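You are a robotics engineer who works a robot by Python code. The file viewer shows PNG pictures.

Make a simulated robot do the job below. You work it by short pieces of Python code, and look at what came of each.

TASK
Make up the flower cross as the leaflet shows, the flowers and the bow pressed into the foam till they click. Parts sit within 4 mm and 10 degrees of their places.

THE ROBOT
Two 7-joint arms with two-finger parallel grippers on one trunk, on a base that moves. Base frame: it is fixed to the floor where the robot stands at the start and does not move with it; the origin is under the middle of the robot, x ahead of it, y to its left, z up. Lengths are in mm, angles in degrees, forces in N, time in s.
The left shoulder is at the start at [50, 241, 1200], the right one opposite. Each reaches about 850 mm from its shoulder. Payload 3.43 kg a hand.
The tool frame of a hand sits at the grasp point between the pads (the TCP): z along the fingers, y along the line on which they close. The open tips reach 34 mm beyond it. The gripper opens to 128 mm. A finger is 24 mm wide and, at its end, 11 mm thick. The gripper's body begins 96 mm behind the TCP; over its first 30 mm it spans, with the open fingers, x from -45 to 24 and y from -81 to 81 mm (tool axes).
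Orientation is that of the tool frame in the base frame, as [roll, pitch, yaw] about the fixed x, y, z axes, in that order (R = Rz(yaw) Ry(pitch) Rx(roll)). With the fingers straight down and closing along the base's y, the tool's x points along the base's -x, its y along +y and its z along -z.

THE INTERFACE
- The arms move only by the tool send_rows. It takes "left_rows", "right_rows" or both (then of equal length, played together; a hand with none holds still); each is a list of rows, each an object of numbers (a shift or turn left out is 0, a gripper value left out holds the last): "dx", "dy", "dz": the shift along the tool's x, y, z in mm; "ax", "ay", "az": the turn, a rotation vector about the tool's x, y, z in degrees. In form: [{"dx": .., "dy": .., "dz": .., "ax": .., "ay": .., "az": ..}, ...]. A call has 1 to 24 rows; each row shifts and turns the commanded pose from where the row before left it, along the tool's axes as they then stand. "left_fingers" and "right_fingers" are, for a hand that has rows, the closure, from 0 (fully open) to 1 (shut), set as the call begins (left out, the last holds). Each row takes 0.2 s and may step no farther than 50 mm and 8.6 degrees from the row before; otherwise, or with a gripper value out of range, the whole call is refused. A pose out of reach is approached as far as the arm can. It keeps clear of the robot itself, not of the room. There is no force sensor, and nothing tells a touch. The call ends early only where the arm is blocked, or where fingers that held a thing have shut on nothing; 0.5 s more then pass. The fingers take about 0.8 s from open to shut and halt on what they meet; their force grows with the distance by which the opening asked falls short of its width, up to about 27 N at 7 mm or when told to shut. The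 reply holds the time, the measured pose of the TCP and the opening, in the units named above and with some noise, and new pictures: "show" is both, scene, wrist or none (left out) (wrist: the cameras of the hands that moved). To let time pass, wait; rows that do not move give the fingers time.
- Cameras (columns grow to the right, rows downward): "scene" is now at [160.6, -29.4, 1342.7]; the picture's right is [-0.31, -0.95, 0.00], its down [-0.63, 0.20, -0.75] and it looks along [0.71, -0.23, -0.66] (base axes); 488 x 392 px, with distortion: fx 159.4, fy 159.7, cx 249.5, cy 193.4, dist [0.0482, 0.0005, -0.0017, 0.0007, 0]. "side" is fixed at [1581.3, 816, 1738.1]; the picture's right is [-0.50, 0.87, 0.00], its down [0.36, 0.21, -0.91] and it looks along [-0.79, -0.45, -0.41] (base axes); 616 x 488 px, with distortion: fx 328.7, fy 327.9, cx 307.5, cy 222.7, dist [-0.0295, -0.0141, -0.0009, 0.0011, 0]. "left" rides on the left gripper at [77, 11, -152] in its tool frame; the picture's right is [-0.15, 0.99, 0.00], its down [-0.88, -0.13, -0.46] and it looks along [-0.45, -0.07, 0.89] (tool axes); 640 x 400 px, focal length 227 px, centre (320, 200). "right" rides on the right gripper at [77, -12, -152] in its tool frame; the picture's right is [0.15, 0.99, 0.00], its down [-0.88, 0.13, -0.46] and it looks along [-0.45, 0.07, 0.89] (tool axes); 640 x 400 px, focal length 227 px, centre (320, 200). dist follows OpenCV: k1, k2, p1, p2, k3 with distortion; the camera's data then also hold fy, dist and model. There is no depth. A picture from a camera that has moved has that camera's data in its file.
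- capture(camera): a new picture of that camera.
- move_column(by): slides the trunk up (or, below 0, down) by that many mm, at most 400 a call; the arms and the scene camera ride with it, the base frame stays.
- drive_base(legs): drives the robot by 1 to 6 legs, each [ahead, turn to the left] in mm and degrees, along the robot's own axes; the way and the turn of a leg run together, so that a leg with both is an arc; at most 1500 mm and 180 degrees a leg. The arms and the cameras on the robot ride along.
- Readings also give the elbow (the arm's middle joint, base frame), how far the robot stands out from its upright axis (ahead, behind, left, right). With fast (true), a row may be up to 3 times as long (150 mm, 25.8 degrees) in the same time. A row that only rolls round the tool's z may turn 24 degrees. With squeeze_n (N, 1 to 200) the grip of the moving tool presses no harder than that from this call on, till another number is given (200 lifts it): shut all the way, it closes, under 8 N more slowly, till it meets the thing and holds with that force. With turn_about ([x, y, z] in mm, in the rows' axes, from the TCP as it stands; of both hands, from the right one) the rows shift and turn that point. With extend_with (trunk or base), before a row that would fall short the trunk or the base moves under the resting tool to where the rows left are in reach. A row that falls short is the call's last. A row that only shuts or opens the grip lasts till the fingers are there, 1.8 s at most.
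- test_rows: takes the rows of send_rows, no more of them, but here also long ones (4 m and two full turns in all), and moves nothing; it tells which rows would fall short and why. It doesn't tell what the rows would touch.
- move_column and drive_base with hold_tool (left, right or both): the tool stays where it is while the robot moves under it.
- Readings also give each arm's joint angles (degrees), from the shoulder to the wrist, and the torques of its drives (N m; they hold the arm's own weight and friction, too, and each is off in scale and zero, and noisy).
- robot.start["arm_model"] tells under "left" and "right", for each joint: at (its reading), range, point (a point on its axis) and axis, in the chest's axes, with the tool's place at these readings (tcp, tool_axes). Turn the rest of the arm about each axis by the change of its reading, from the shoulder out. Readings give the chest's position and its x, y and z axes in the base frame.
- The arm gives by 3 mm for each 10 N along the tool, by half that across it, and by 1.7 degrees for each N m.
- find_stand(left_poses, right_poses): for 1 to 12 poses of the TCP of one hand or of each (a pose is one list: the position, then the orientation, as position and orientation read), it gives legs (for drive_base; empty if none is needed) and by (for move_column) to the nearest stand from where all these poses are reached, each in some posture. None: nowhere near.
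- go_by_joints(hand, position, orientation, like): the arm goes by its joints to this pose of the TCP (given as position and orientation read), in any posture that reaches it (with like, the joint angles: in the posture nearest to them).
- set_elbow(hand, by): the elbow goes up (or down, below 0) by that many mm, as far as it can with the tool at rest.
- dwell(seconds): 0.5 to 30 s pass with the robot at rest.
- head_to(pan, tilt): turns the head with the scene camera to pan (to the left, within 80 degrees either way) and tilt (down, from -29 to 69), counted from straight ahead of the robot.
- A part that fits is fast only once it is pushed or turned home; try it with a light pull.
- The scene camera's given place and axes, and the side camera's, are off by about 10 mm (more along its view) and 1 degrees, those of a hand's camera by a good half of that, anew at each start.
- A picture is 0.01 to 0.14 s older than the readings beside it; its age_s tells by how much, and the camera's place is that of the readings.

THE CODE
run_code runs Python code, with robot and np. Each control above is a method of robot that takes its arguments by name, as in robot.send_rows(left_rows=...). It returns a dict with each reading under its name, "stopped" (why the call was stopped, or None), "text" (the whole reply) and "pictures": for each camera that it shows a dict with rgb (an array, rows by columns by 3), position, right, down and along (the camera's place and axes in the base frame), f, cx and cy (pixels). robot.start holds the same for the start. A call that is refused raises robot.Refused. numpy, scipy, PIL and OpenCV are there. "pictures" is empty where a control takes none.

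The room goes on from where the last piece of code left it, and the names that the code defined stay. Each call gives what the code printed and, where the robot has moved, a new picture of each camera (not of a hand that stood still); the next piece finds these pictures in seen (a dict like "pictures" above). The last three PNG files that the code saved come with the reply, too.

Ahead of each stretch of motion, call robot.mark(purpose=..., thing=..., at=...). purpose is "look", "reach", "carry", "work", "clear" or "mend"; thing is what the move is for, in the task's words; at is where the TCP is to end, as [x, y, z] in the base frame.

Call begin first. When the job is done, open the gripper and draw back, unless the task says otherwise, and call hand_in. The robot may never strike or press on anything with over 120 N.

Request:
begin()

```text
The code runs in /workdir/runs/start0.
time: 0.0
left_position: [369.0, -44.8, 1146.3]
left_orientation: [179.9, 0.1, 179.8]
left_gripper_width: 127.9
left_joint angles: [111.3, 4.7, -80.3, 88.2, 111.3, -101.4, 87.4]
left_joint torques: [9.92, 3.12, 5.37, -0.71, 0.08, -0.13, -0.04]
left_elbow: [338.8, 246.7, 1315.3]
right_position: [275.5, -343.0, 1196.8]
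right_orientation: [179.9, 0.1, -179.9]
right_gripper_width: 128.2
right_joint angles: [4.3, 112.3, 33.4, 120.1, -49.8, 107.6, -137.4]
right_joint torques: [5.04, 8.06, 4.93, -3.39, 0.0, 0.07, 0.02]
right_elbow: [57.5, -526.0, 1329.8]
trunk travel left (down, up): [-371.0, 30.0]
robot x, y, heading: [1.6, -0.1, -0.1]
stands out: [416.0, 280.0, 302.0, 596.0]
chest position: [0.5, -0.3, 1199.4]
chest axes: [[1.0, 0.0, 0.0], [0.0, 1.0, 0.0], [0.0, 0.0, 1.0]]
head pan, tilt: [-18.0, 41.5]
at 0 s; pictures: scene, right, left, side
```

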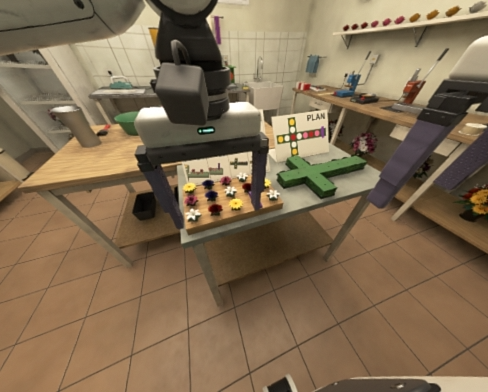

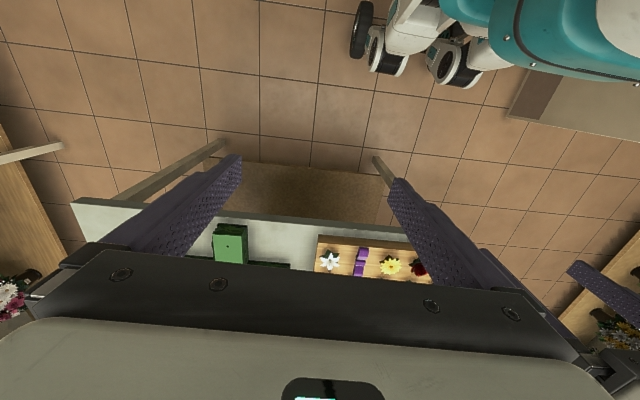

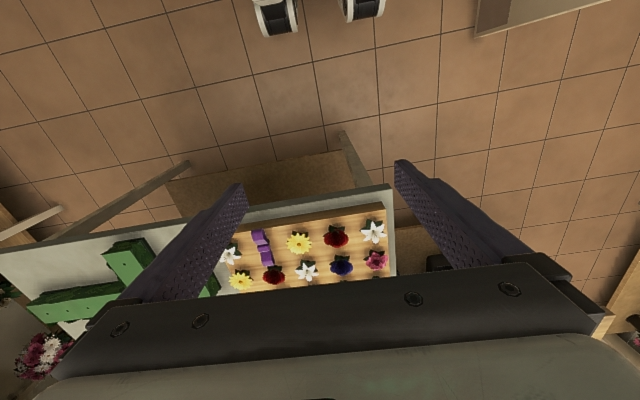

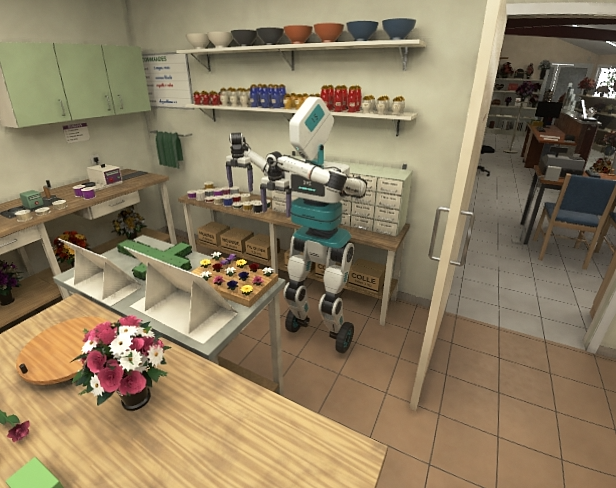

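```python
from PIL import Image
import cv2
print(robot.start.keys())
for k,v in robot.start['pictures'].items():
    print(k, {a:(b if a!='rgb' else b.shape) for a,b in v.items()})
print(robot.start['arm_model'])
def save(p,name,box=None,s=4):
    im=Image.fromarray(p['rgb'] if isinstance(p,dict) else p)
    if box: im=im.crop(box)
    im=im.resize((int(im.width*s),int(im.height*s)),Image.LANCZOS)
    im.save(name)
P=robot.start['pictures']
save(P['scene'],'a.png',(160,90,390,260),6)
save(P['side'],'b.png',(40,200,300,380),5)
save(P['left'],'c.png',(0,180,440,340),3)
```

```text
dict_keys(['stopped', 'text', 'time', 'left_position', 'left_orientation', 'left_gripper_width', 'left_joint angles', 'left_joint torques', 'left_elbow', 'right_position', 'right_orientation', 'right_gripper_width', 'right_joint angles', 'right_joint torques', 'right_elbow', 'trunk travel left (down, up)', 'robot x, y, heading', 'stands out', 'chest position', 'chest axes', 'head pan, tilt', 'pictures', 'arm_model'])
scene {'position': array([ 160.6,  -29.4, 1342.7]), 'right': array([-0.3083, -0.9513,  0.    ]), 'down': array([-0.6308,  0.2044, -0.7485]), 'along': array([ 0.7121, -0.2308, -0.6631]), 'f': 159.4, 'cx': 249.5, 'cy': 193.4, 'fy': 159.7, 'dist': array([ 0.0482,  0.0005, -0.0017,  0.0007,  0.    ]), 'model': 'radial', 'age_s': 0.019, 'rgb': (392, 488, 3)}
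right {'position': array([ 198.8, -355.6, 1348.3]), 'right': array([-0.1469,  0.9892,  0.0027]), 'down': array([0.8803, 0.1295, 0.4565]), 'along': array([ 0.4512,  0.0694, -0.8897]), 'f': 226.7, 'cx': 320.0, 'cy': 200.0, 'age_s': 0.03, 'rgb': (400, 640, 3)}
left {'position': array([ 293.4,  -34. , 1298.3]), 'right': array([0.1459, 0.9893, 0.0013]), 'down': array([ 0.8801, -0.1304,  0.4564]), 'along': array([ 0.4518, -0.0655, -0.8897]), 'f': 226.7, 'cx': 320.0, 'cy': 200.0, 'age_s': 0.04, 'rgb': (400, 640, 3)}
side {'position': array([1581.3,  816. , 1738.1]), 'right': array([-0.4988,  0.8667,  0.    ]), 'down': array([ 0.3564,  0.2051, -0.9115]), 'along': array([-0.79  , -0.4547, -0.4112]), 'f': 328.7, 'cx': 307.5, 'cy': 222.7, 'fy': 327.9, 'dist': array([-0.0295, -0.0141, -0.0009,  0.0011,  0.    ]), 'model': 'radial', 'age_s': 0.028, 'rgb': (488, 616, 3)}
{'left': {'at': [111.34, 4.71, -80.31, 88.16, 111.34, -101.42, 87.44], 'range': [[-66.0, 170.0], [-23.0, 147.0], [-147.0, 147.0], [2.0, 144.0], [-164.0, 164.0], [-115.0, 115.0], [-172.0, 172.0]], 'point': [[50.0, 176.7, 0.0], [50.0, 241.1, 0.0], [136.3, 248.8, 33.7], [338.1, 246.9, 116.1], [360.8, 155.2, 142.3], [369.8, -44.6, 182.6], [369.8, -44.6, 127.6]], 'axis': [[0.0, -1.0, 0.0], [-0.3639, 0.0, 0.9314], [-0.9283, -0.0821, -0.3627], [0.3716, -0.1678, -0.9131], [-0.0439, 0.9793, -0.1978], [-0.999, -0.0447, 0.0002], [0.0002, -0.0002, 1.0]], 'slides': [False, False, False, False, False, False, False], 'tcp': [369.7, -44.5, -53.4], 'tool_axes': [[-1.0, -0.0001, 0.0002], [-0.0001, 1.0, 0.0002], [-0.0002, 0.0002, -1.0]]}, 'right': {'at': [4.27, 112.26, 33.43, 120.13, -49.83, 107.64, -137.42], 'range': [[-66.0, 170.0], [-23.0, 147.0], [-147.0, 147.0], [2.0, 144.0], [-164.0, 164.0], [-115.0, 115.0], [-172.0, 172.0]], 'point':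 [[50.0, -176.8, 0.0], [50.0, -241.2, 0.0], [47.4, -327.2, 35.1], [57.2, -523.9, 128.5], [131.9, -475.9, 170.0], [275.0, -344.3, 231.9], [274.9, -344.2, 176.9]], 'axis': [[0.0, -1.0, 0.0], [-0.9972, 0.0, -0.0744], [-0.0282, -0.9255, 0.3778], [-0.6069, 0.3161, 0.7292], [0.7011, 0.6451, 0.3038], [-0.6775, 0.7355, 0.0018], [-0.0007, 0.0019, -1.0]], 'slides': [False, False, False, False, False, False, False], 'tcp': [274.8, -343.8, -4.1], 'tool_axes': [[-1.0, -0.0011, 0.0007], [-0.0011, 1.0, 0.0019], [-0.0007, 0.0019, -1.0]]}}
at 0 s; pictures: a.png, b.png, c.png
```

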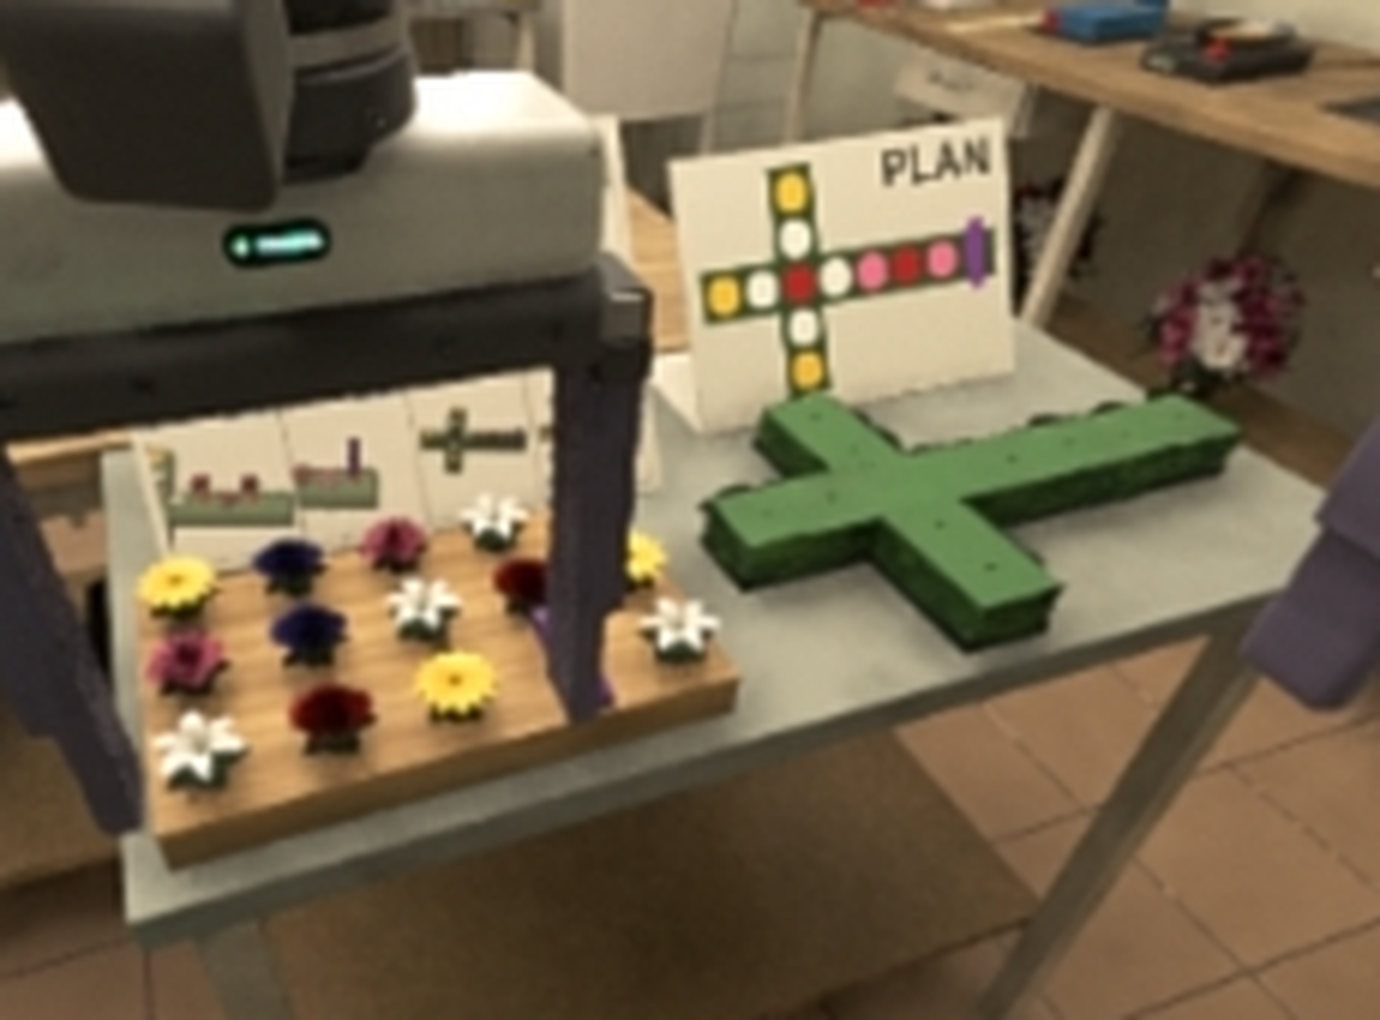

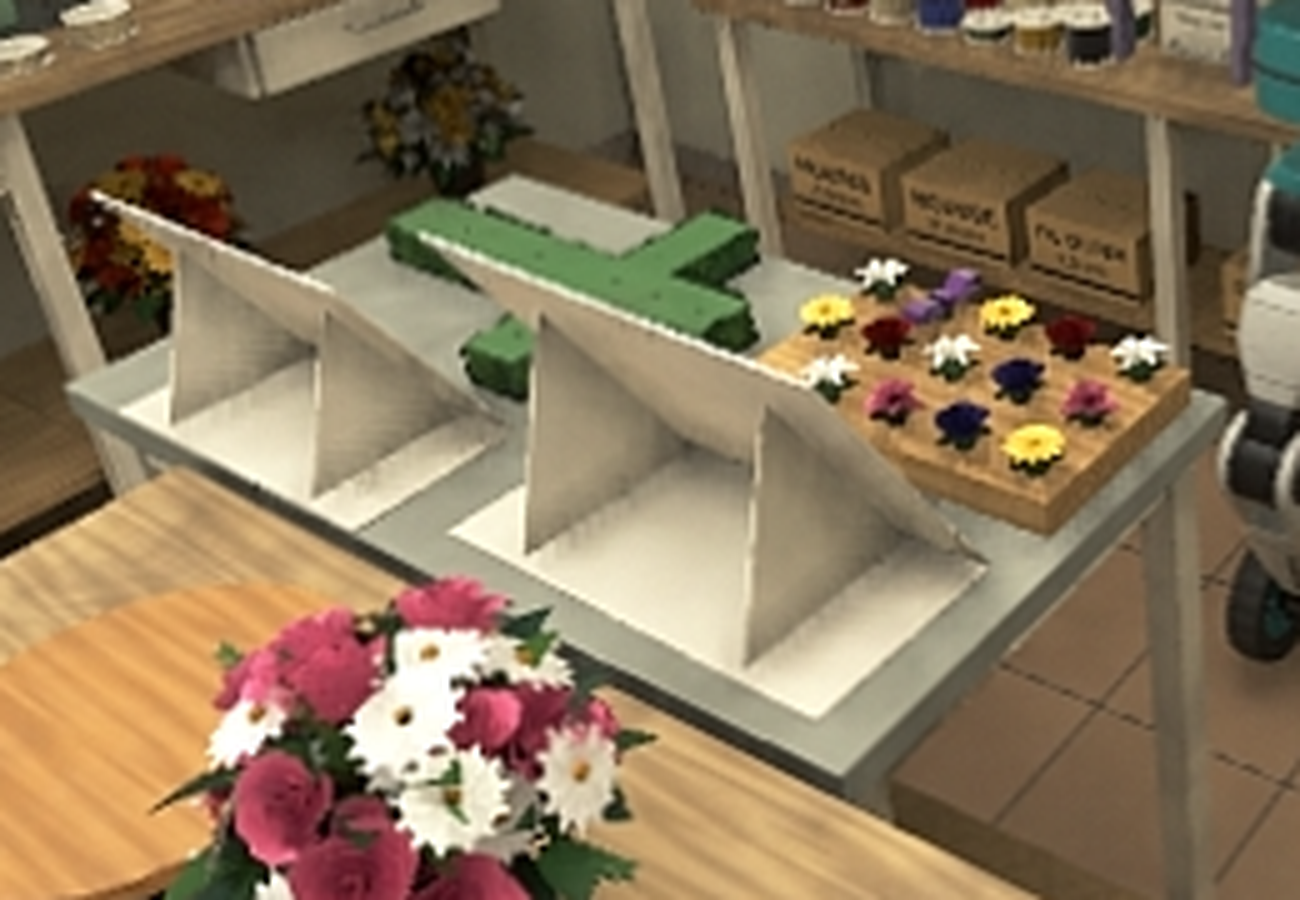

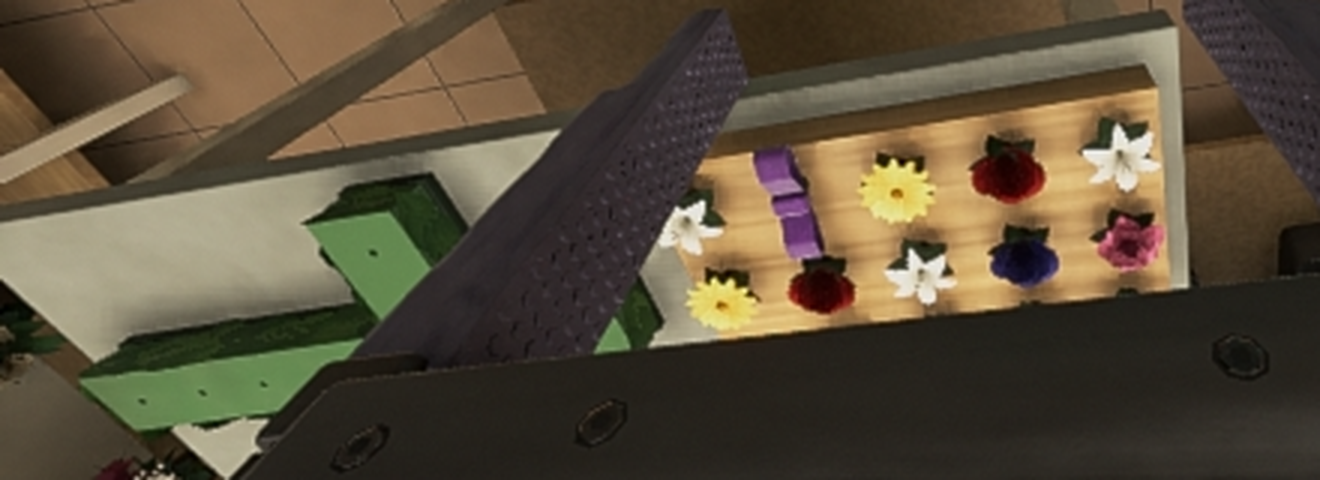

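```python
from scipy.spatial.transform import Rotation as Rot
from scipy.optimize import least_squares
def K(p): return np.array([[p['f'],0,p['cx']],[0,p.get('fy',p['f']),p['cy']],[0,0,1.]])
def D(p): return np.array(p.get('dist',np.zeros(5)),float)
def Rc(p): return np.array([p['right'],p['down'],p['along']]).T
def ray(p,u,v):
    x=cv2.undistortPoints(np.array([[[u,v]]],float),K(p),D(p)).ravel()
    d=Rc(p)@np.array([x[0],x[1],1.]); return np.array(p['position'],float),d/np.linalg.norm(d)
def proj(p,X):
    X=np.atleast_2d(np.array(X,float)); c=(X-p['position'])@Rc(p)
    return cv2.projectPoints(c,np.zeros(3),np.zeros(3),K(p),D(p))[0].reshape(-1,2)
def atz(p,u,v,z):
    o,d=ray(p,u,v); return o+d*(z-o[2])/d[2]
def tri(obs):
    A=np.zeros((3,3));b=np.zeros(3);rs=[]
    for p,u,v in obs:
        o,d=ray(p,u,v);M=np.eye(3)-np.outer(d,d);A+=M;b+=M@o;rs.append((o,M))
    X=np.linalg.solve(A,b); return X.round(1),[round(float(np.linalg.norm(M@(X-o))),1) for o,M in rs]
S0,L0,R0,D0=P['scene'],P['left'],P['right'],P['side']
sa=lambda x,y:(S0,160+x/6-.5,90+y/6-.5)
sb=lambda x,y:(D0,40+x/5-.5,200+y/5-.5)
sc=lambda x,y:(L0,x/3-.5,180+y/3-.5)
print('yellow front',tri([sa(456,682),sb(1007,312),sc(897,192),(R0,390,266)]))
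print('white front L',tri([sa(198,745),sb(1139,350),sc(1122,158)]))
print('white front R',tri([sa(680,622),sb(882,270),sc(688,227),(R0,329,261)]))
print('yellow back L',tri([sa(177,582),sb(1035,442)]))
print('hole near',tri([sa(991,567),sc(373,253),(R0,228,247)]))
print('hole foot',tri([sa(1184,419),sc(143,401)]))
print('table corner',tri([sa(130,922),sb(1222,397),sc(1175,27)]))
print('tray corner',tri([sa(158,836),sb(1190,372),sc(1158,86)]))
print('plan TR',tri([sa(1003,120),sb(92,193)]))
print('plan TL',tri([sa(670,160),sb(332,288)]))
print('plan BL',tri([sa(703,432),sb(503,432)]))
print('leaf BL',tri([sa(175,575),sb(988,567)]))
print('leaf TR',tri([sa(617,118),sb(422,238)]))
```

```text
yellow front (array([ 575.7, -119.3,  924.3]), [10.2, 8.5, 0.7, 5.3])
white front L (array([568.7,  34. , 930.2]), [10.0, 9.9, 2.3])
white front R (array([ 582.4, -272.6,  926.3]), [9.3, 10.9, 2.3, 6.9])
yellow back L (array([728.1,  42.2, 929.7]), [8.5, 8.5])
hole near (array([ 591.3, -526.2,  900.6]), [6.2, 5.0, 2.5])
hole foot (array([ 699. , -783.9,  918.9]), [2.7, 2.7])
table corner (array([511.1,  86.1, 865. ]), [11.1, 11.8, 2.3])
tray corner (array([535.9,  65. , 899.5]), [8.4, 9.0, 2.0])
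plan TR (array([1028.2, -796.8, 1075.2]), [6.5, 6.5])
plan TL (array([1014.1, -432.4, 1078.9]), [5.9, 5.9])
plan BL (array([ 900.3, -442.1,  866.5]), [9.4, 9.4])
leaf BL (array([816.3,  56.9, 869.6]), [5.5, 5.5])
leaf TR (array([ 972. , -360.5, 1126.5]), [3.6, 3.6])
at 0 s; pictures: none, as the robot has not moved
```

```python
for n,xy in dict(head=(752,512),h2=(833,497),far=(815,417),near2=(940,523),near=(991,567),l1=(1012,457),l2=(1070,443),l3=(1130,431),foot=(1184,419)).items():
    print(n,atz(*sa(*xy),912).round(0))
poses=[[728,42,930,180,0,180],[570,34,930,180,0,180],[582,-272,930,180,0,180],[700,-790,940,180,0,90],[820,-500,940,180,0,180],[591,-526,940,180,0,180],[728,42,1020,180,0,180],[700,-790,1020,180,0,90]]
r=robot.find_stand(right_poses=poses);print(r['text'])
print('wheel R',tri([(R0,361,30),(D0,293,320)]))
print('knee R',tri([(R0,386,52),(D0,296,293)]))
print('knee L',tri([(R0,455,65),(D0,331,303)]))
save(D0,'a.png',(220,80,400,370),4)
save(R0,'b.png',(160,180,460,300),4)
```

```text
head [ 696. -376.  912.]
h2 [ 695. -446.  912.]
far [ 810. -497.  912.]
near2 [ 638. -504.  912.]
near [ 581. -506.  912.]
l1 [ 700. -616.  912.]
l2 [ 703. -675.  912.]
l3 [ 702. -734.  912.]
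foot [ 704. -791.  912.]
legs: [[0.0, -63.4], [335.4, 0.0], [0.0, 123.4]]
by: 0.0
wheel R (array([ -28.2, -214.5,   93.9]), [17.8, 17.8])
knee R (array([  68.8, -142.2,  419.1]), [0.3, 0.3])
knee L (array([ 67.9, 109. , 430.9]), [5.6, 5.6])
at 0 s; pictures: scene, side, a.png, b.png
```

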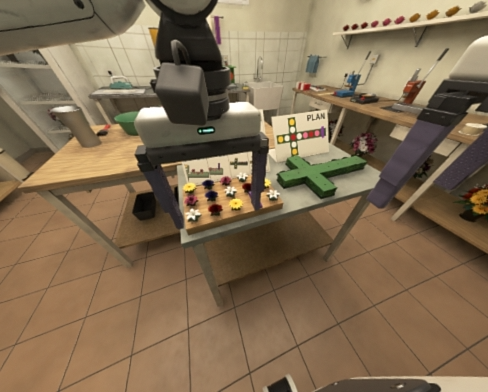

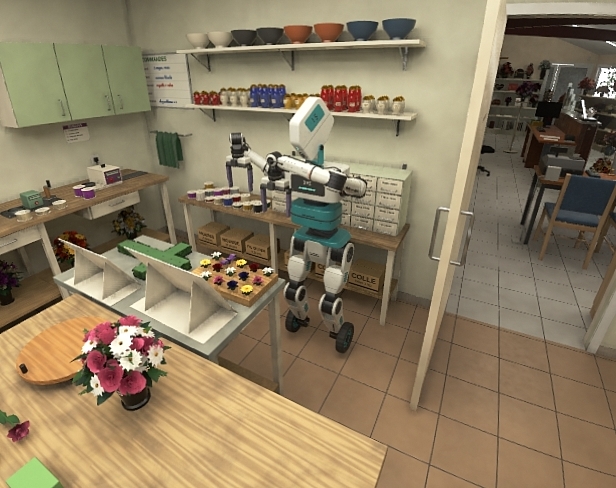

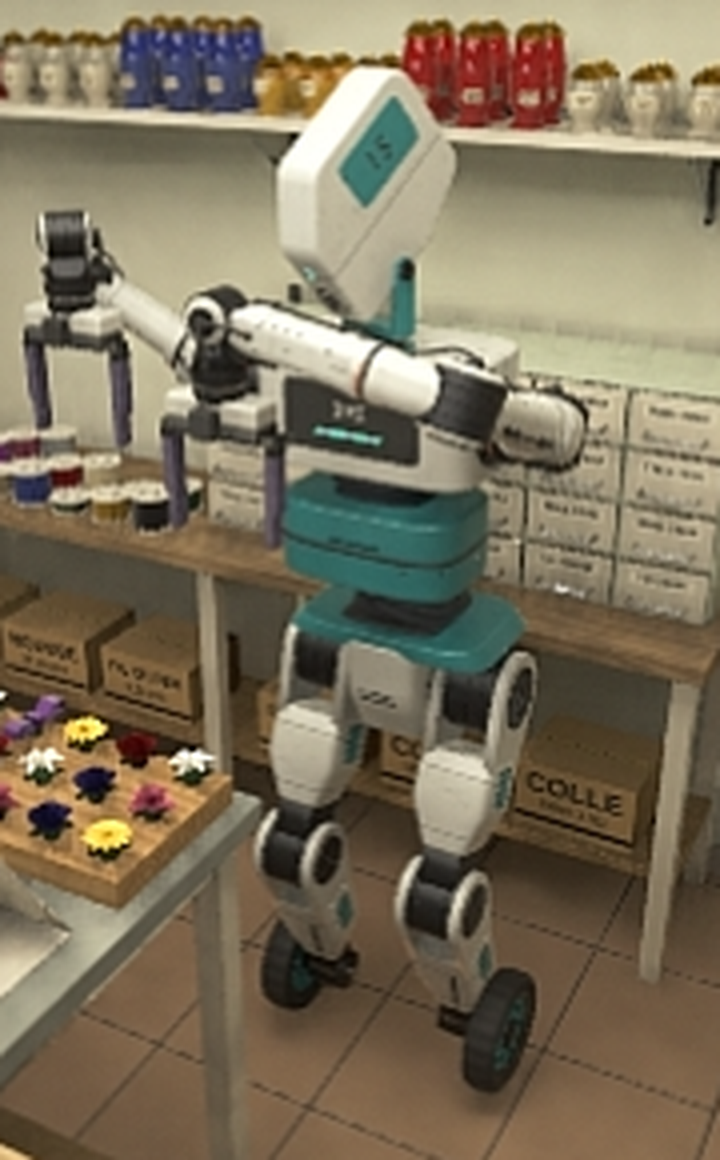

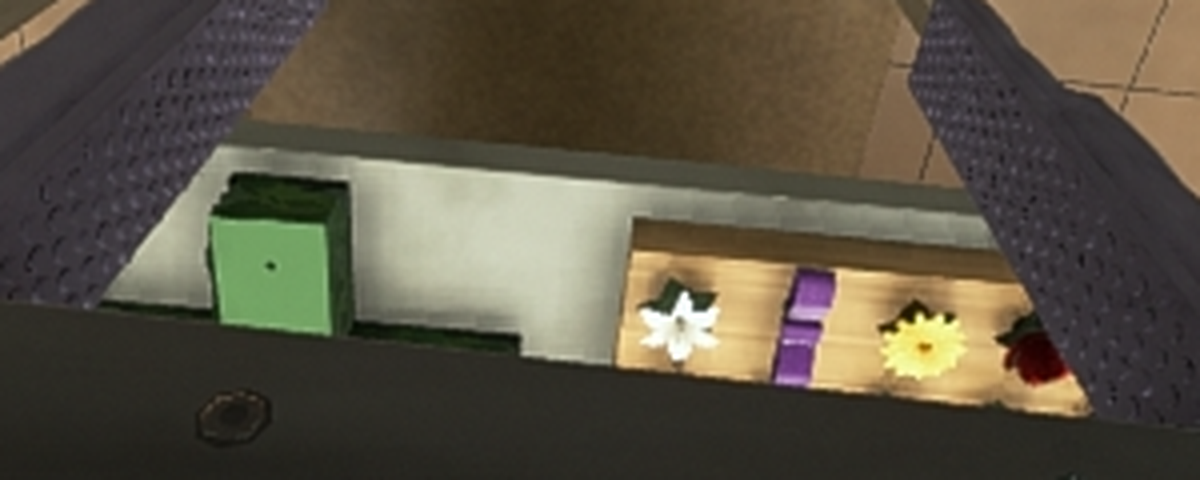

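```python
print('rear table leg',atz(D0,383,324,0).round(),'door',atz(D0,415,410,0).round(),atz(D0,455,312,0).round())
AM=robot.start['arm_model']
def fk(hand,q):
    m=AM[hand];R=np.eye(3);t=np.zeros(3);pts=[]
    for i in range(7):
        a=np.array(m['axis'][i]);a=a/np.linalg.norm(a);p=np.array(m['point'][i])
        pts.append(R@p+t)
        Ri=Rot.from_rotvec(a*np.radians(q[i]-m['at'][i])).as_matrix()
        t=R@(p-Ri@p)+t;R=R@Ri
    return R@np.array(m['tcp'])+t,R@np.array(m['tool_axes']).T,np.array(pts)
for e in (2,20,40,60,120,135,144):
    q=list(AM['right']['at']);q[3]=e;_,_,pts=fk('right',q);print(e,np.linalg.norm(pts[5]-pts[1]).round())
def RM(rpy): return Rot.from_euler('xyz',rpy,degrees=True).as_matrix()
def down(yaw): return RM([180,0,yaw])
def rows_from(p0,R0_,poses):
    rows=[];p=np.array(p0,float);R=R0_
    for q,Q in poses:
        d=R.T@(np.array(q)-p);a=Rot.from_matrix(R.T@Q).as_rotvec(degrees=True)
        rows.append(dict(dx=float(d[0]),dy=float(d[1]),dz=float(d[2]),ax=float(a[0]),ay=float(a[1]),az=float(a[2])))
        p=np.array(q,float);R=Q
    return rows
def line(p0,R0_,p1,R1,step=45,astep=8):
    p0=np.array(p0,float);p1=np.array(p1,float);a=Rot.from_matrix(R0_.T@R1).as_rotvec()
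    n=max(1,int(np.ceil(max(np.linalg.norm(p1-p0)/step,np.degrees(np.linalg.norm(a))/astep))))
    return [(p0+(p1-p0)*i/n,R0_@Rot.from_rotvec(a*i/n).as_matrix()) for i in range(1,n+1)]
st=robot.start
pl,Rl=np.array(st['left_position']),RM(st['left_orientation'])
rowsL=rows_from(pl,Rl,line(pl,Rl,[290,330,1100],down(180)))
print(robot.test_rows(left_rows=rowsL)['text'])
```

```text
rear table leg [-407.  338.    0.] door [199. 728.   0.] [-828.  800.    0.]
2 611.0
20 608.0
40 587.0
60 548.0
120 340.0
135 271.0
144 227.0
every row is in reach
at 0 s; pictures: scene, side
```

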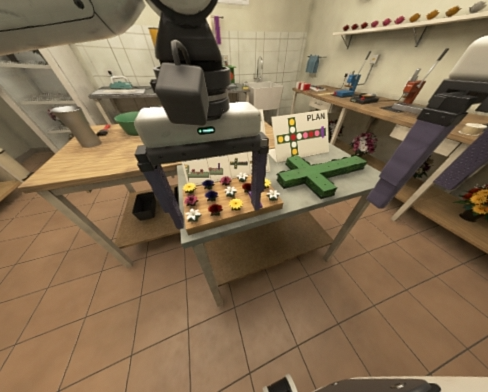

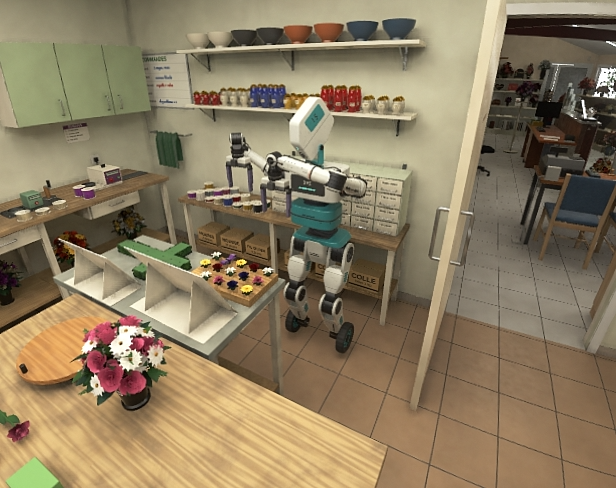

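```python
tgt=[270,360,1100]
rowsL=rows_from(pl,Rl,line(pl,Rl,tgt,down(180)))
print(robot.test_rows(left_rows=rowsL)['text'])
robot.mark(purpose='clear',thing='left hand out of the way of the leaflet and the flowers',at=tgt)
r=robot.send_rows(left_rows=rowsL);print(r['text'])
def avg(cam,n=6):
    ps=[robot.capture(camera=cam) for _ in range(n)]
    p=dict(ps[-1]['pictures'][cam]);p['rgb']=np.mean([x['pictures'][cam]['rgb'].astype(float) for x in ps],0).round().astype(np.uint8)
    for k in('position','right','down','along'): p[k]=np.mean([x['pictures'][cam][k] for x in ps],0)
    p['reads']=[{k:v for k,v in x.items() if k not in('pictures',)} for x in ps]
    return p
S1=avg('scene',3);print(S1['reads'][-1].keys())
save(S1,'a.png',(165,100,285,190),11)
```

```text
every row is in reach
time: 2.5
left_position: [270.0, 362.7, 1099.8]
left_orientation: [-179.7, -0.1, 179.9]
left_gripper_width: 127.9
left_joint angles: [106.0, 89.2, -74.3, 131.7, 112.6, -112.7, 47.1]
left_joint torques: [3.66, -1.74, 4.79, -0.86, -0.01, -0.23, -0.04]
left_elbow: [70.6, 549.2, 1214.1]
right_position: [275.5, -343.1, 1196.8]
right_orientation: [179.8, 0.1, -179.9]
right_gripper_width: 128.2
right_joint angles: [4.3, 112.2, 33.4, 120.2, -49.9, 107.6, -137.4]
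right_joint torques: [4.72, 8.46, 4.93, -3.18, -0.05, 0.03, 0.04]
right_elbow: [57.5, -526.0, 1329.8]
left joints allow a turn about the tool's z of: [220.0, -120.0]
trunk travel left (down, up): [-371.0, 30.0]
robot x, y, heading: [1.6, -0.1, -0.1]
stands out: [323.0, 280.0, 613.0, 596.0]
chest position: [0.5, -0.4, 1199.7]
chest axes: [[1.0, -0.0001, -0.0001], [0.0001, 1.0, 0.0001], [0.0001, -0.0001, 1.0]]
head pan, tilt: [-18.0, 41.5]
dict_keys(['stopped', 'text', 'taken'])
at 2 s; pictures: scene, left, side, a.png
```

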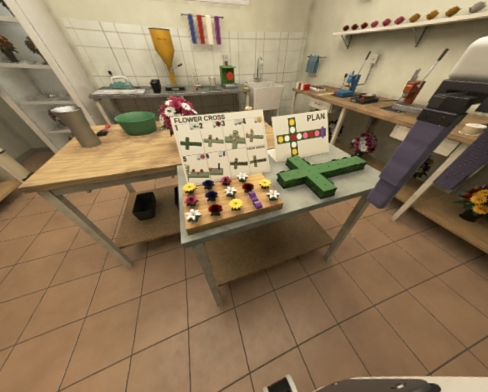

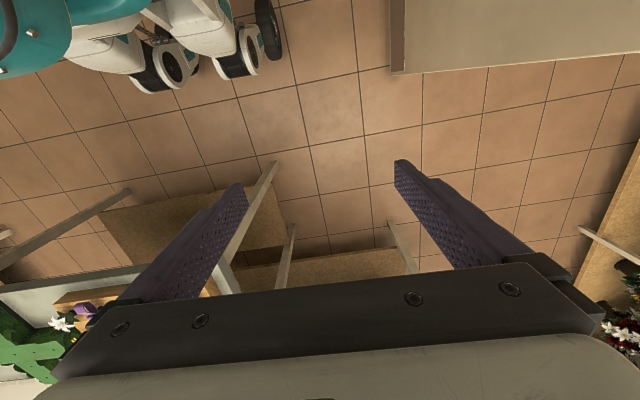

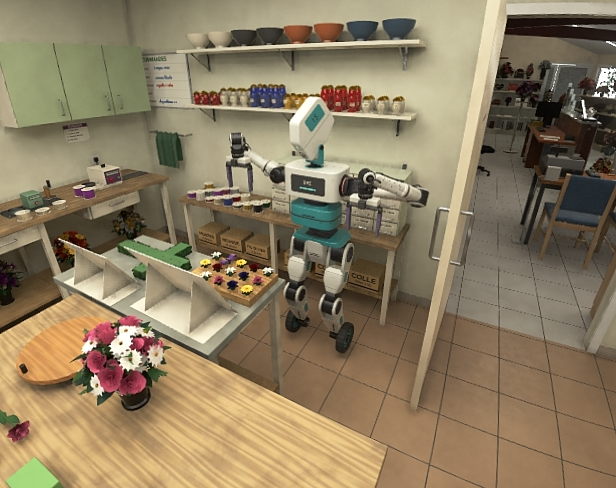

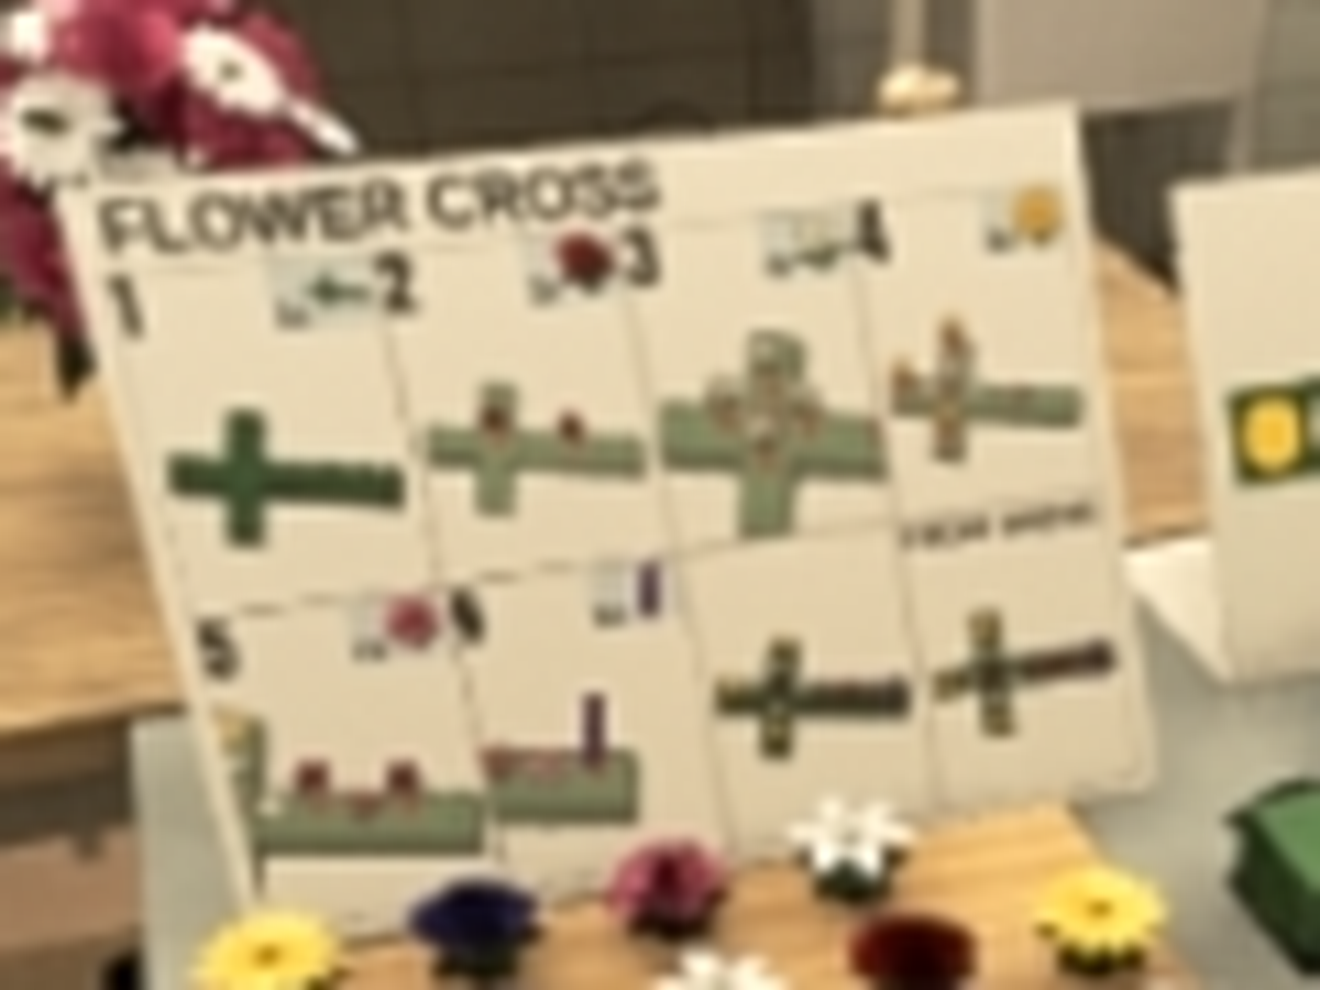

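```python
robot.mark(purpose='reach',thing='flowers and foam cross (drive up to the table)',at=[575,-430,1197])
r=robot.drive_base(legs=[[0,-30],[281,0],[0,40]]);print(r['text'])
S2=avg('scene',3);R2=avg('right',3)
print({k:R2[k] for k in('position','right','down','along')})
save(R2,'a.png',(60,80,600,300),3)
save(S2,'b.png',(140,90,440,330),5)
```

```text
time: 8.0
left_position: [445.5, 264.4, 1100.0]
left_orientation: [179.9, 0.1, -169.4]
left_gripper_width: 127.9
left_joint angles: [105.9, 89.0, -74.2, 131.9, 112.6, -112.9, 48.1]
left_joint torques: [3.96, -2.41, 4.33, -1.14, 0.14, -0.17, -0.07]
left_elbow: [218.0, 414.4, 1211.3]
right_position: [573.4, -428.8, 1196.6]
right_orientation: [179.9, 0.0, -169.8]
right_gripper_width: 128.2
right_joint angles: [4.3, 112.2, 33.4, 120.2, -49.9, 107.6, -137.4]
right_joint torques: [5.41, 7.36, 4.69, -3.43, -0.07, 0.16, 0.01]
right_elbow: [391.4, -644.6, 1329.7]
trunk travel left (down, up): [-372.0, 29.0]
robot x, y, heading: [242.2, -137.9, 10.1]
stands out: [323.0, 280.0, 614.0, 596.0]
chest position: [242.1, -139.8, 1200.4]
chest axes: [[0.9843, 0.1762, 0.0], [-0.1762, 0.9843, -0.0002], [0.0, 0.0002, 1.0]]
head pan, tilt: [-18.0, 41.5]
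{'position': array([ 500. , -454.9, 1348.2]), 'right': array([-0.3191,  0.9477,  0.003 ]), 'down': array([0.8444, 0.2829, 0.4549]), 'along': array([ 0.4303,  0.1477, -0.8905])}
at 8 s; pictures: scene, right, left, side, a.png, b.png
```

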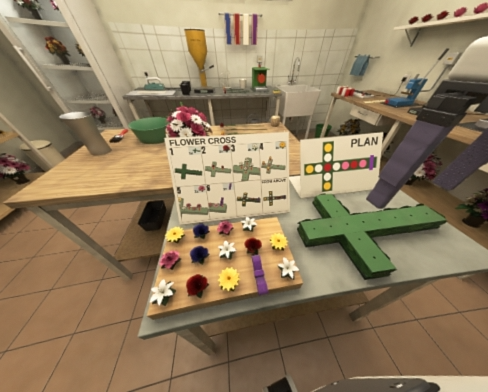

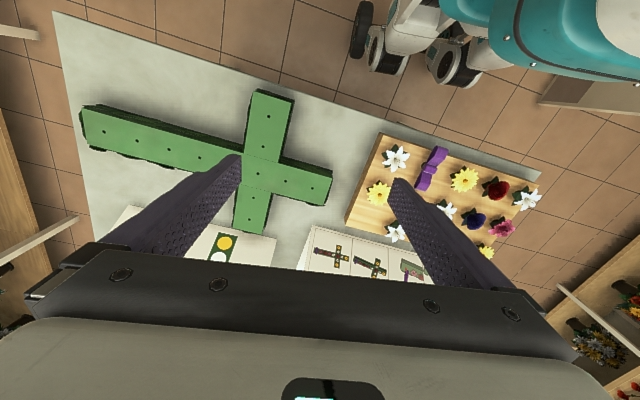

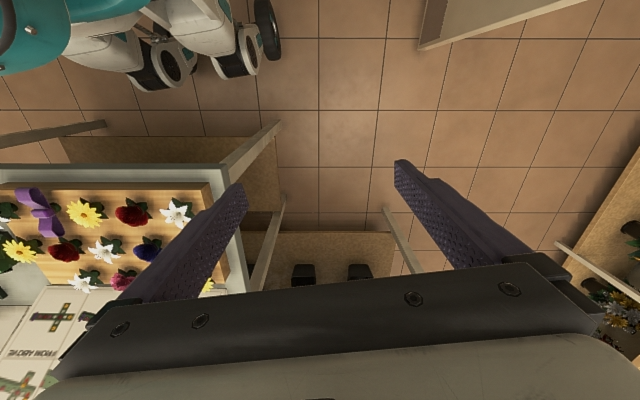

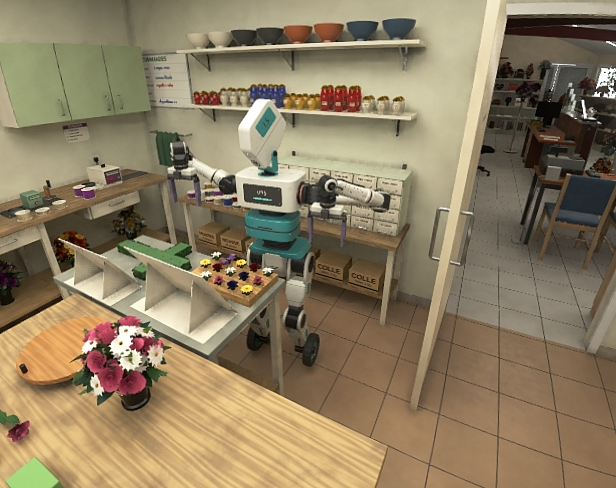

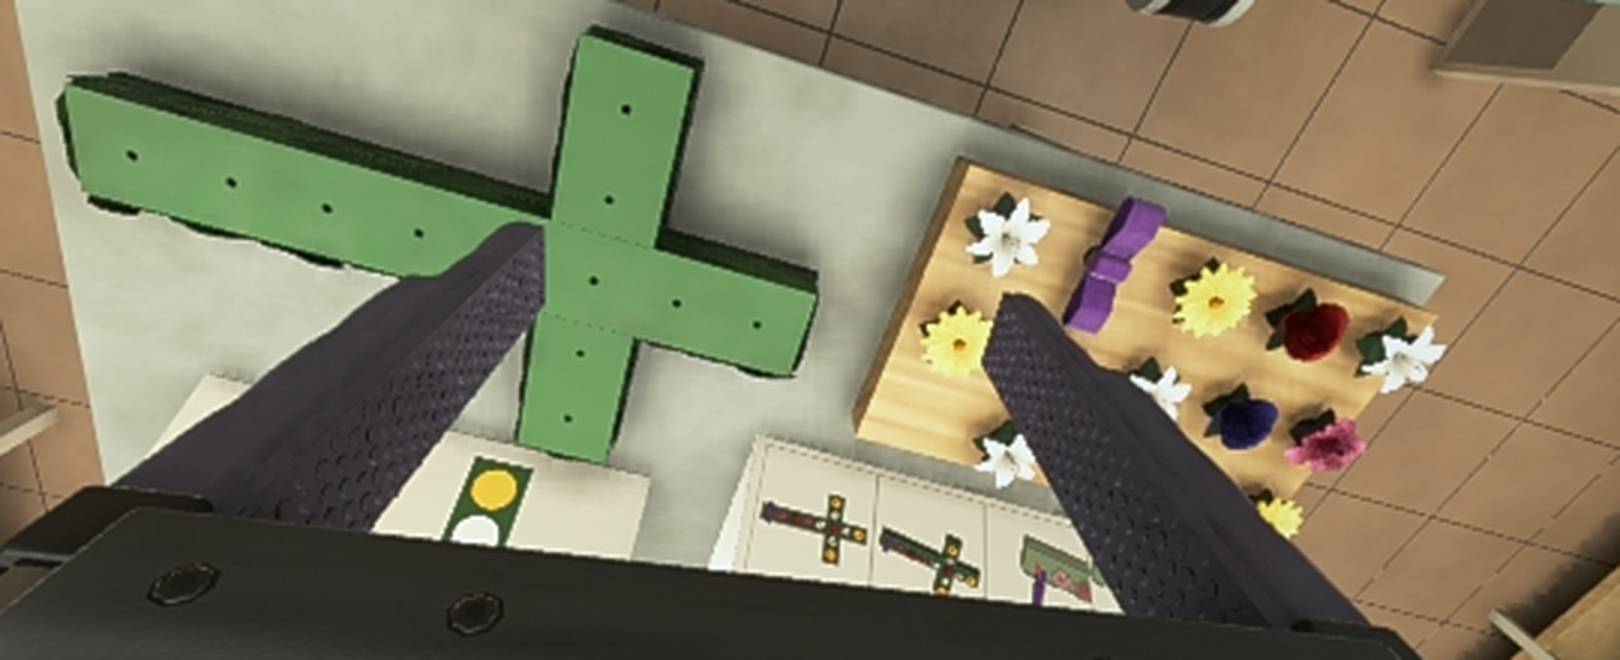

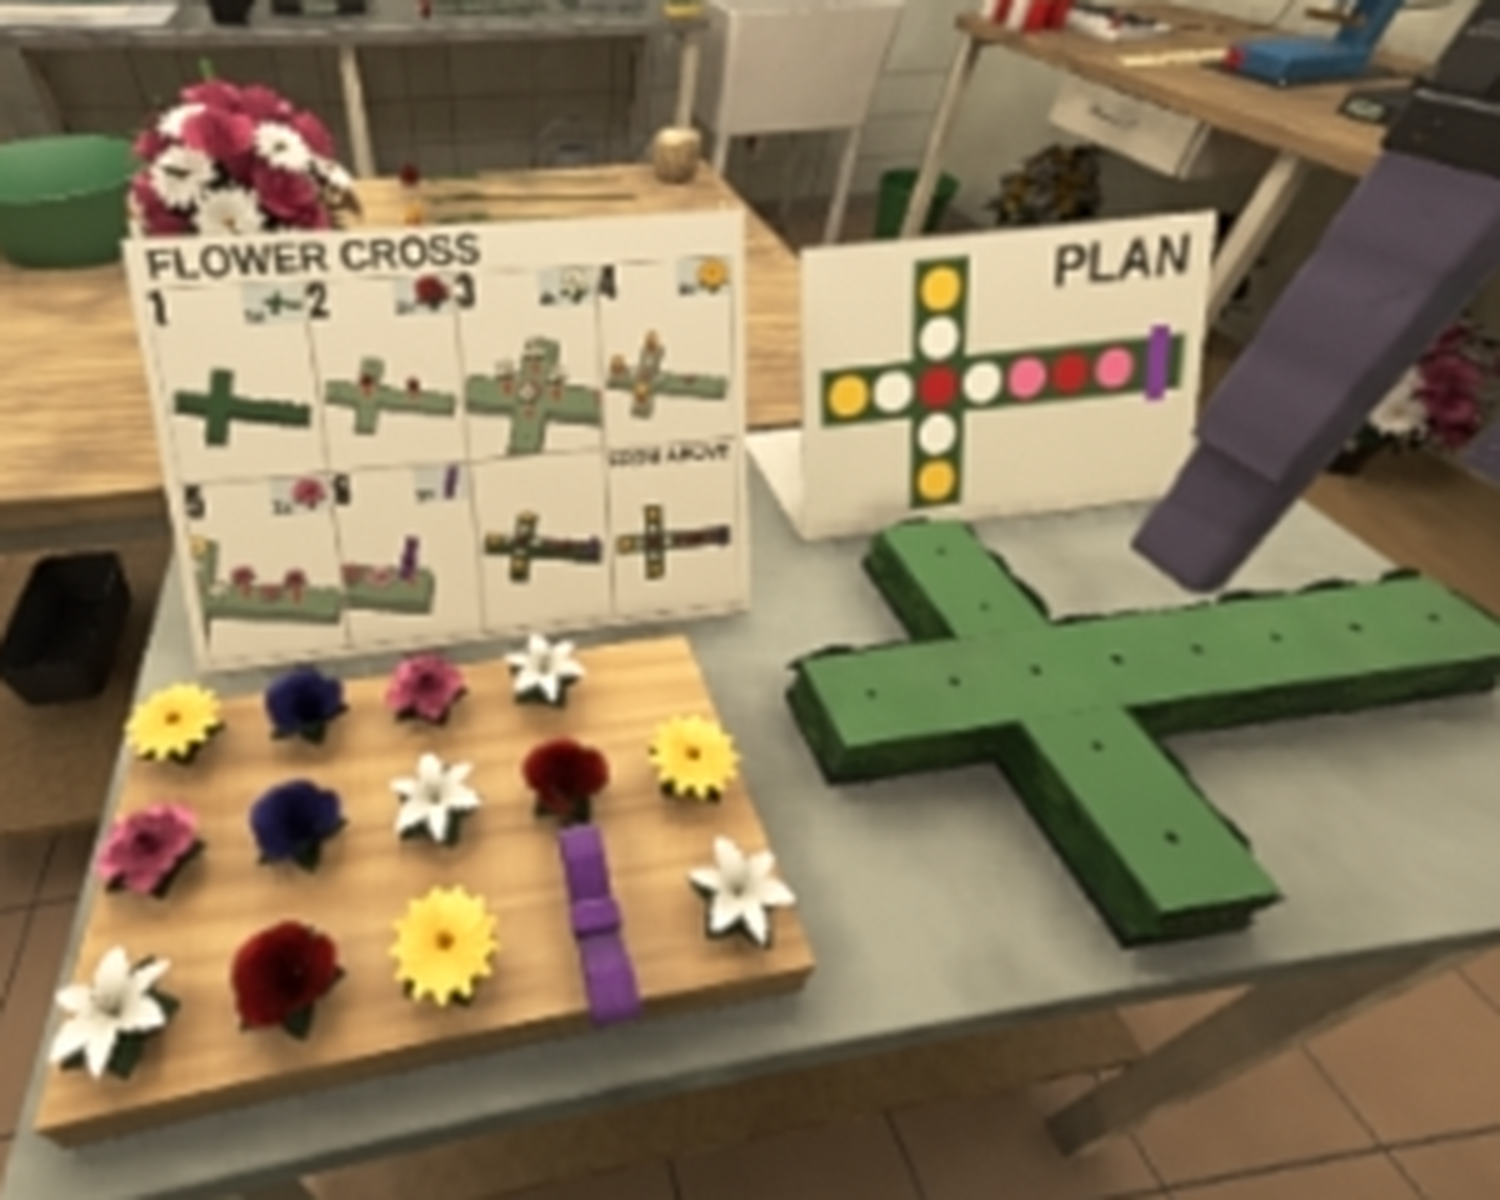

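```python
c=robot.capture(camera='right');print(c['text'],c['taken'])
for i in range(4):
    c=robot.capture(camera='right')['pictures']['right'];print(c['position'],c['along'],c['age_s'])
L2=avg('left',4);D2=avg('side',4)
def spot(p,u,v,w=4):
    g=p['rgb'][:,:,1].astype(float)
    for _ in range(3):
        x,y=int(round(u)),int(round(v));a=g[y-w:y+w+1,x-w:x+w+1]
        m=np.clip(np.median(a)-a-6,0,None);Y,X=np.mgrid[y-w:y+w+1,x-w:x+w+1]
        if m.sum()==0: return None
        u,v=(m*X).sum()/m.sum(),(m*Y).sum()/m.sum()
    return u,v
# hole keys (i along foot direction, j along +x)
hR={(5,0):(131,155),(4,0):(231,182),(3,0):(326,208),(2,0):(418,233),(0,0):(593,281),(-1,0):(676,303),(-2,0):(757,325),(0,-2):(626,109),(0,-1):(609,200),(0,1):(580,353),(0,2):(568,419)}
hR={k:spot(R2,60+x/3-.5,80+y/3-.5) for k,(x,y) in hR.items()}
hS={(5,0):(1433,617),(4,0):(1355,627),(3,0):(1276,638),(2,0):(1197,649),(1,0):(1117,659),(0,0):(1035,669),(-1,0):(954,681),(-2,0):(871,693),(0,-2):(1171,837),(0,-1):(1097,746),(0,1):(985,606),(0,2):(940,551)}
hS={k:spot(S2,140+x/5-.5,90+y/5-.5,3) for k,(x,y) in hS.items()}
for k in hR: print(k,tri([(R2,*hR[k]),(S2,*hS[k])]),atz(R2,*hR[k],905).round(1))
print(tri([(R2,*hR[(0,-2)]),(R0,*spot(R0,227,246))]))
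save(np.ascontiguousarray(np.rot90(L2['rgb'][170:310,0:230],-1)),'a.png',None,6)
save(D2,'b.png',(190,240,285,310),14)
save(R2,'c.png',(340,125,550,265),7)
```

```text
taken 
[ 500.  -454.9 1348.2] [ 0.4303  0.1477 -0.8905] 0.047
[ 500.  -454.9 1348.2] [ 0.4303  0.1477 -0.8905] 0.047
[ 500.  -454.9 1348.2] [ 0.4303  0.1477 -0.8905] 0.047
[ 500.  -454.9 1348.2] [ 0.4303  0.1477 -0.8905] 0.047
(5, 0) (array([ 722.8, -837.3,  879.5]), [4.7, 4.7]) [ 706.1 -817.1  905. ]
(4, 0) (array([ 719.5, -773.5,  881.7]), [4.5, 4.5]) [ 704.1 -758.3  905. ]
(3, 0) (array([ 717. , -711.2,  882.6]), [4.5, 4.5]) [ 702.1 -699.6  905. ]
(2, 0) (array([ 714.3, -649.9,  882.5]), [3.9, 3.9]) [ 700.1 -641.1  905. ]
(0, 0) (array([ 709.2, -526.1,  885. ]), [4.0, 4.0]) [ 696.2 -523.9  905. ]
(-1, 0) (array([ 706.6, -464.9,  886.2]), [3.8, 3.8]) [ 694.4 -465.6  905. ]
(-2, 0) (array([ 703.8, -404. ,  886.2]), [3.5, 3.5]) [ 692.  -407.1  905. ]
(0, -2) (array([ 586.6, -529.2,  887.6]), [3.9, 3.9]) [ 579.7 -527.5  905. ]
(0, -1) (array([ 647.5, -527.5,  886.6]), [4.1, 4.1]) [ 637.8 -525.6  905. ]
(0, 1) (array([ 770.9, -524.4,  883.6]), [3.7, 3.7]) [ 754.5 -522.   905. ]
(0, 2) (array([ 832.9, -522.8,  882.8]), [4.0, 4.0]) [ 812.5 -520.3  905. ]
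(array([ 579.2, -526.5,  908.2]), [0.4, 0.4])
at 8 s; pictures: a.png, b.png, c.png
```

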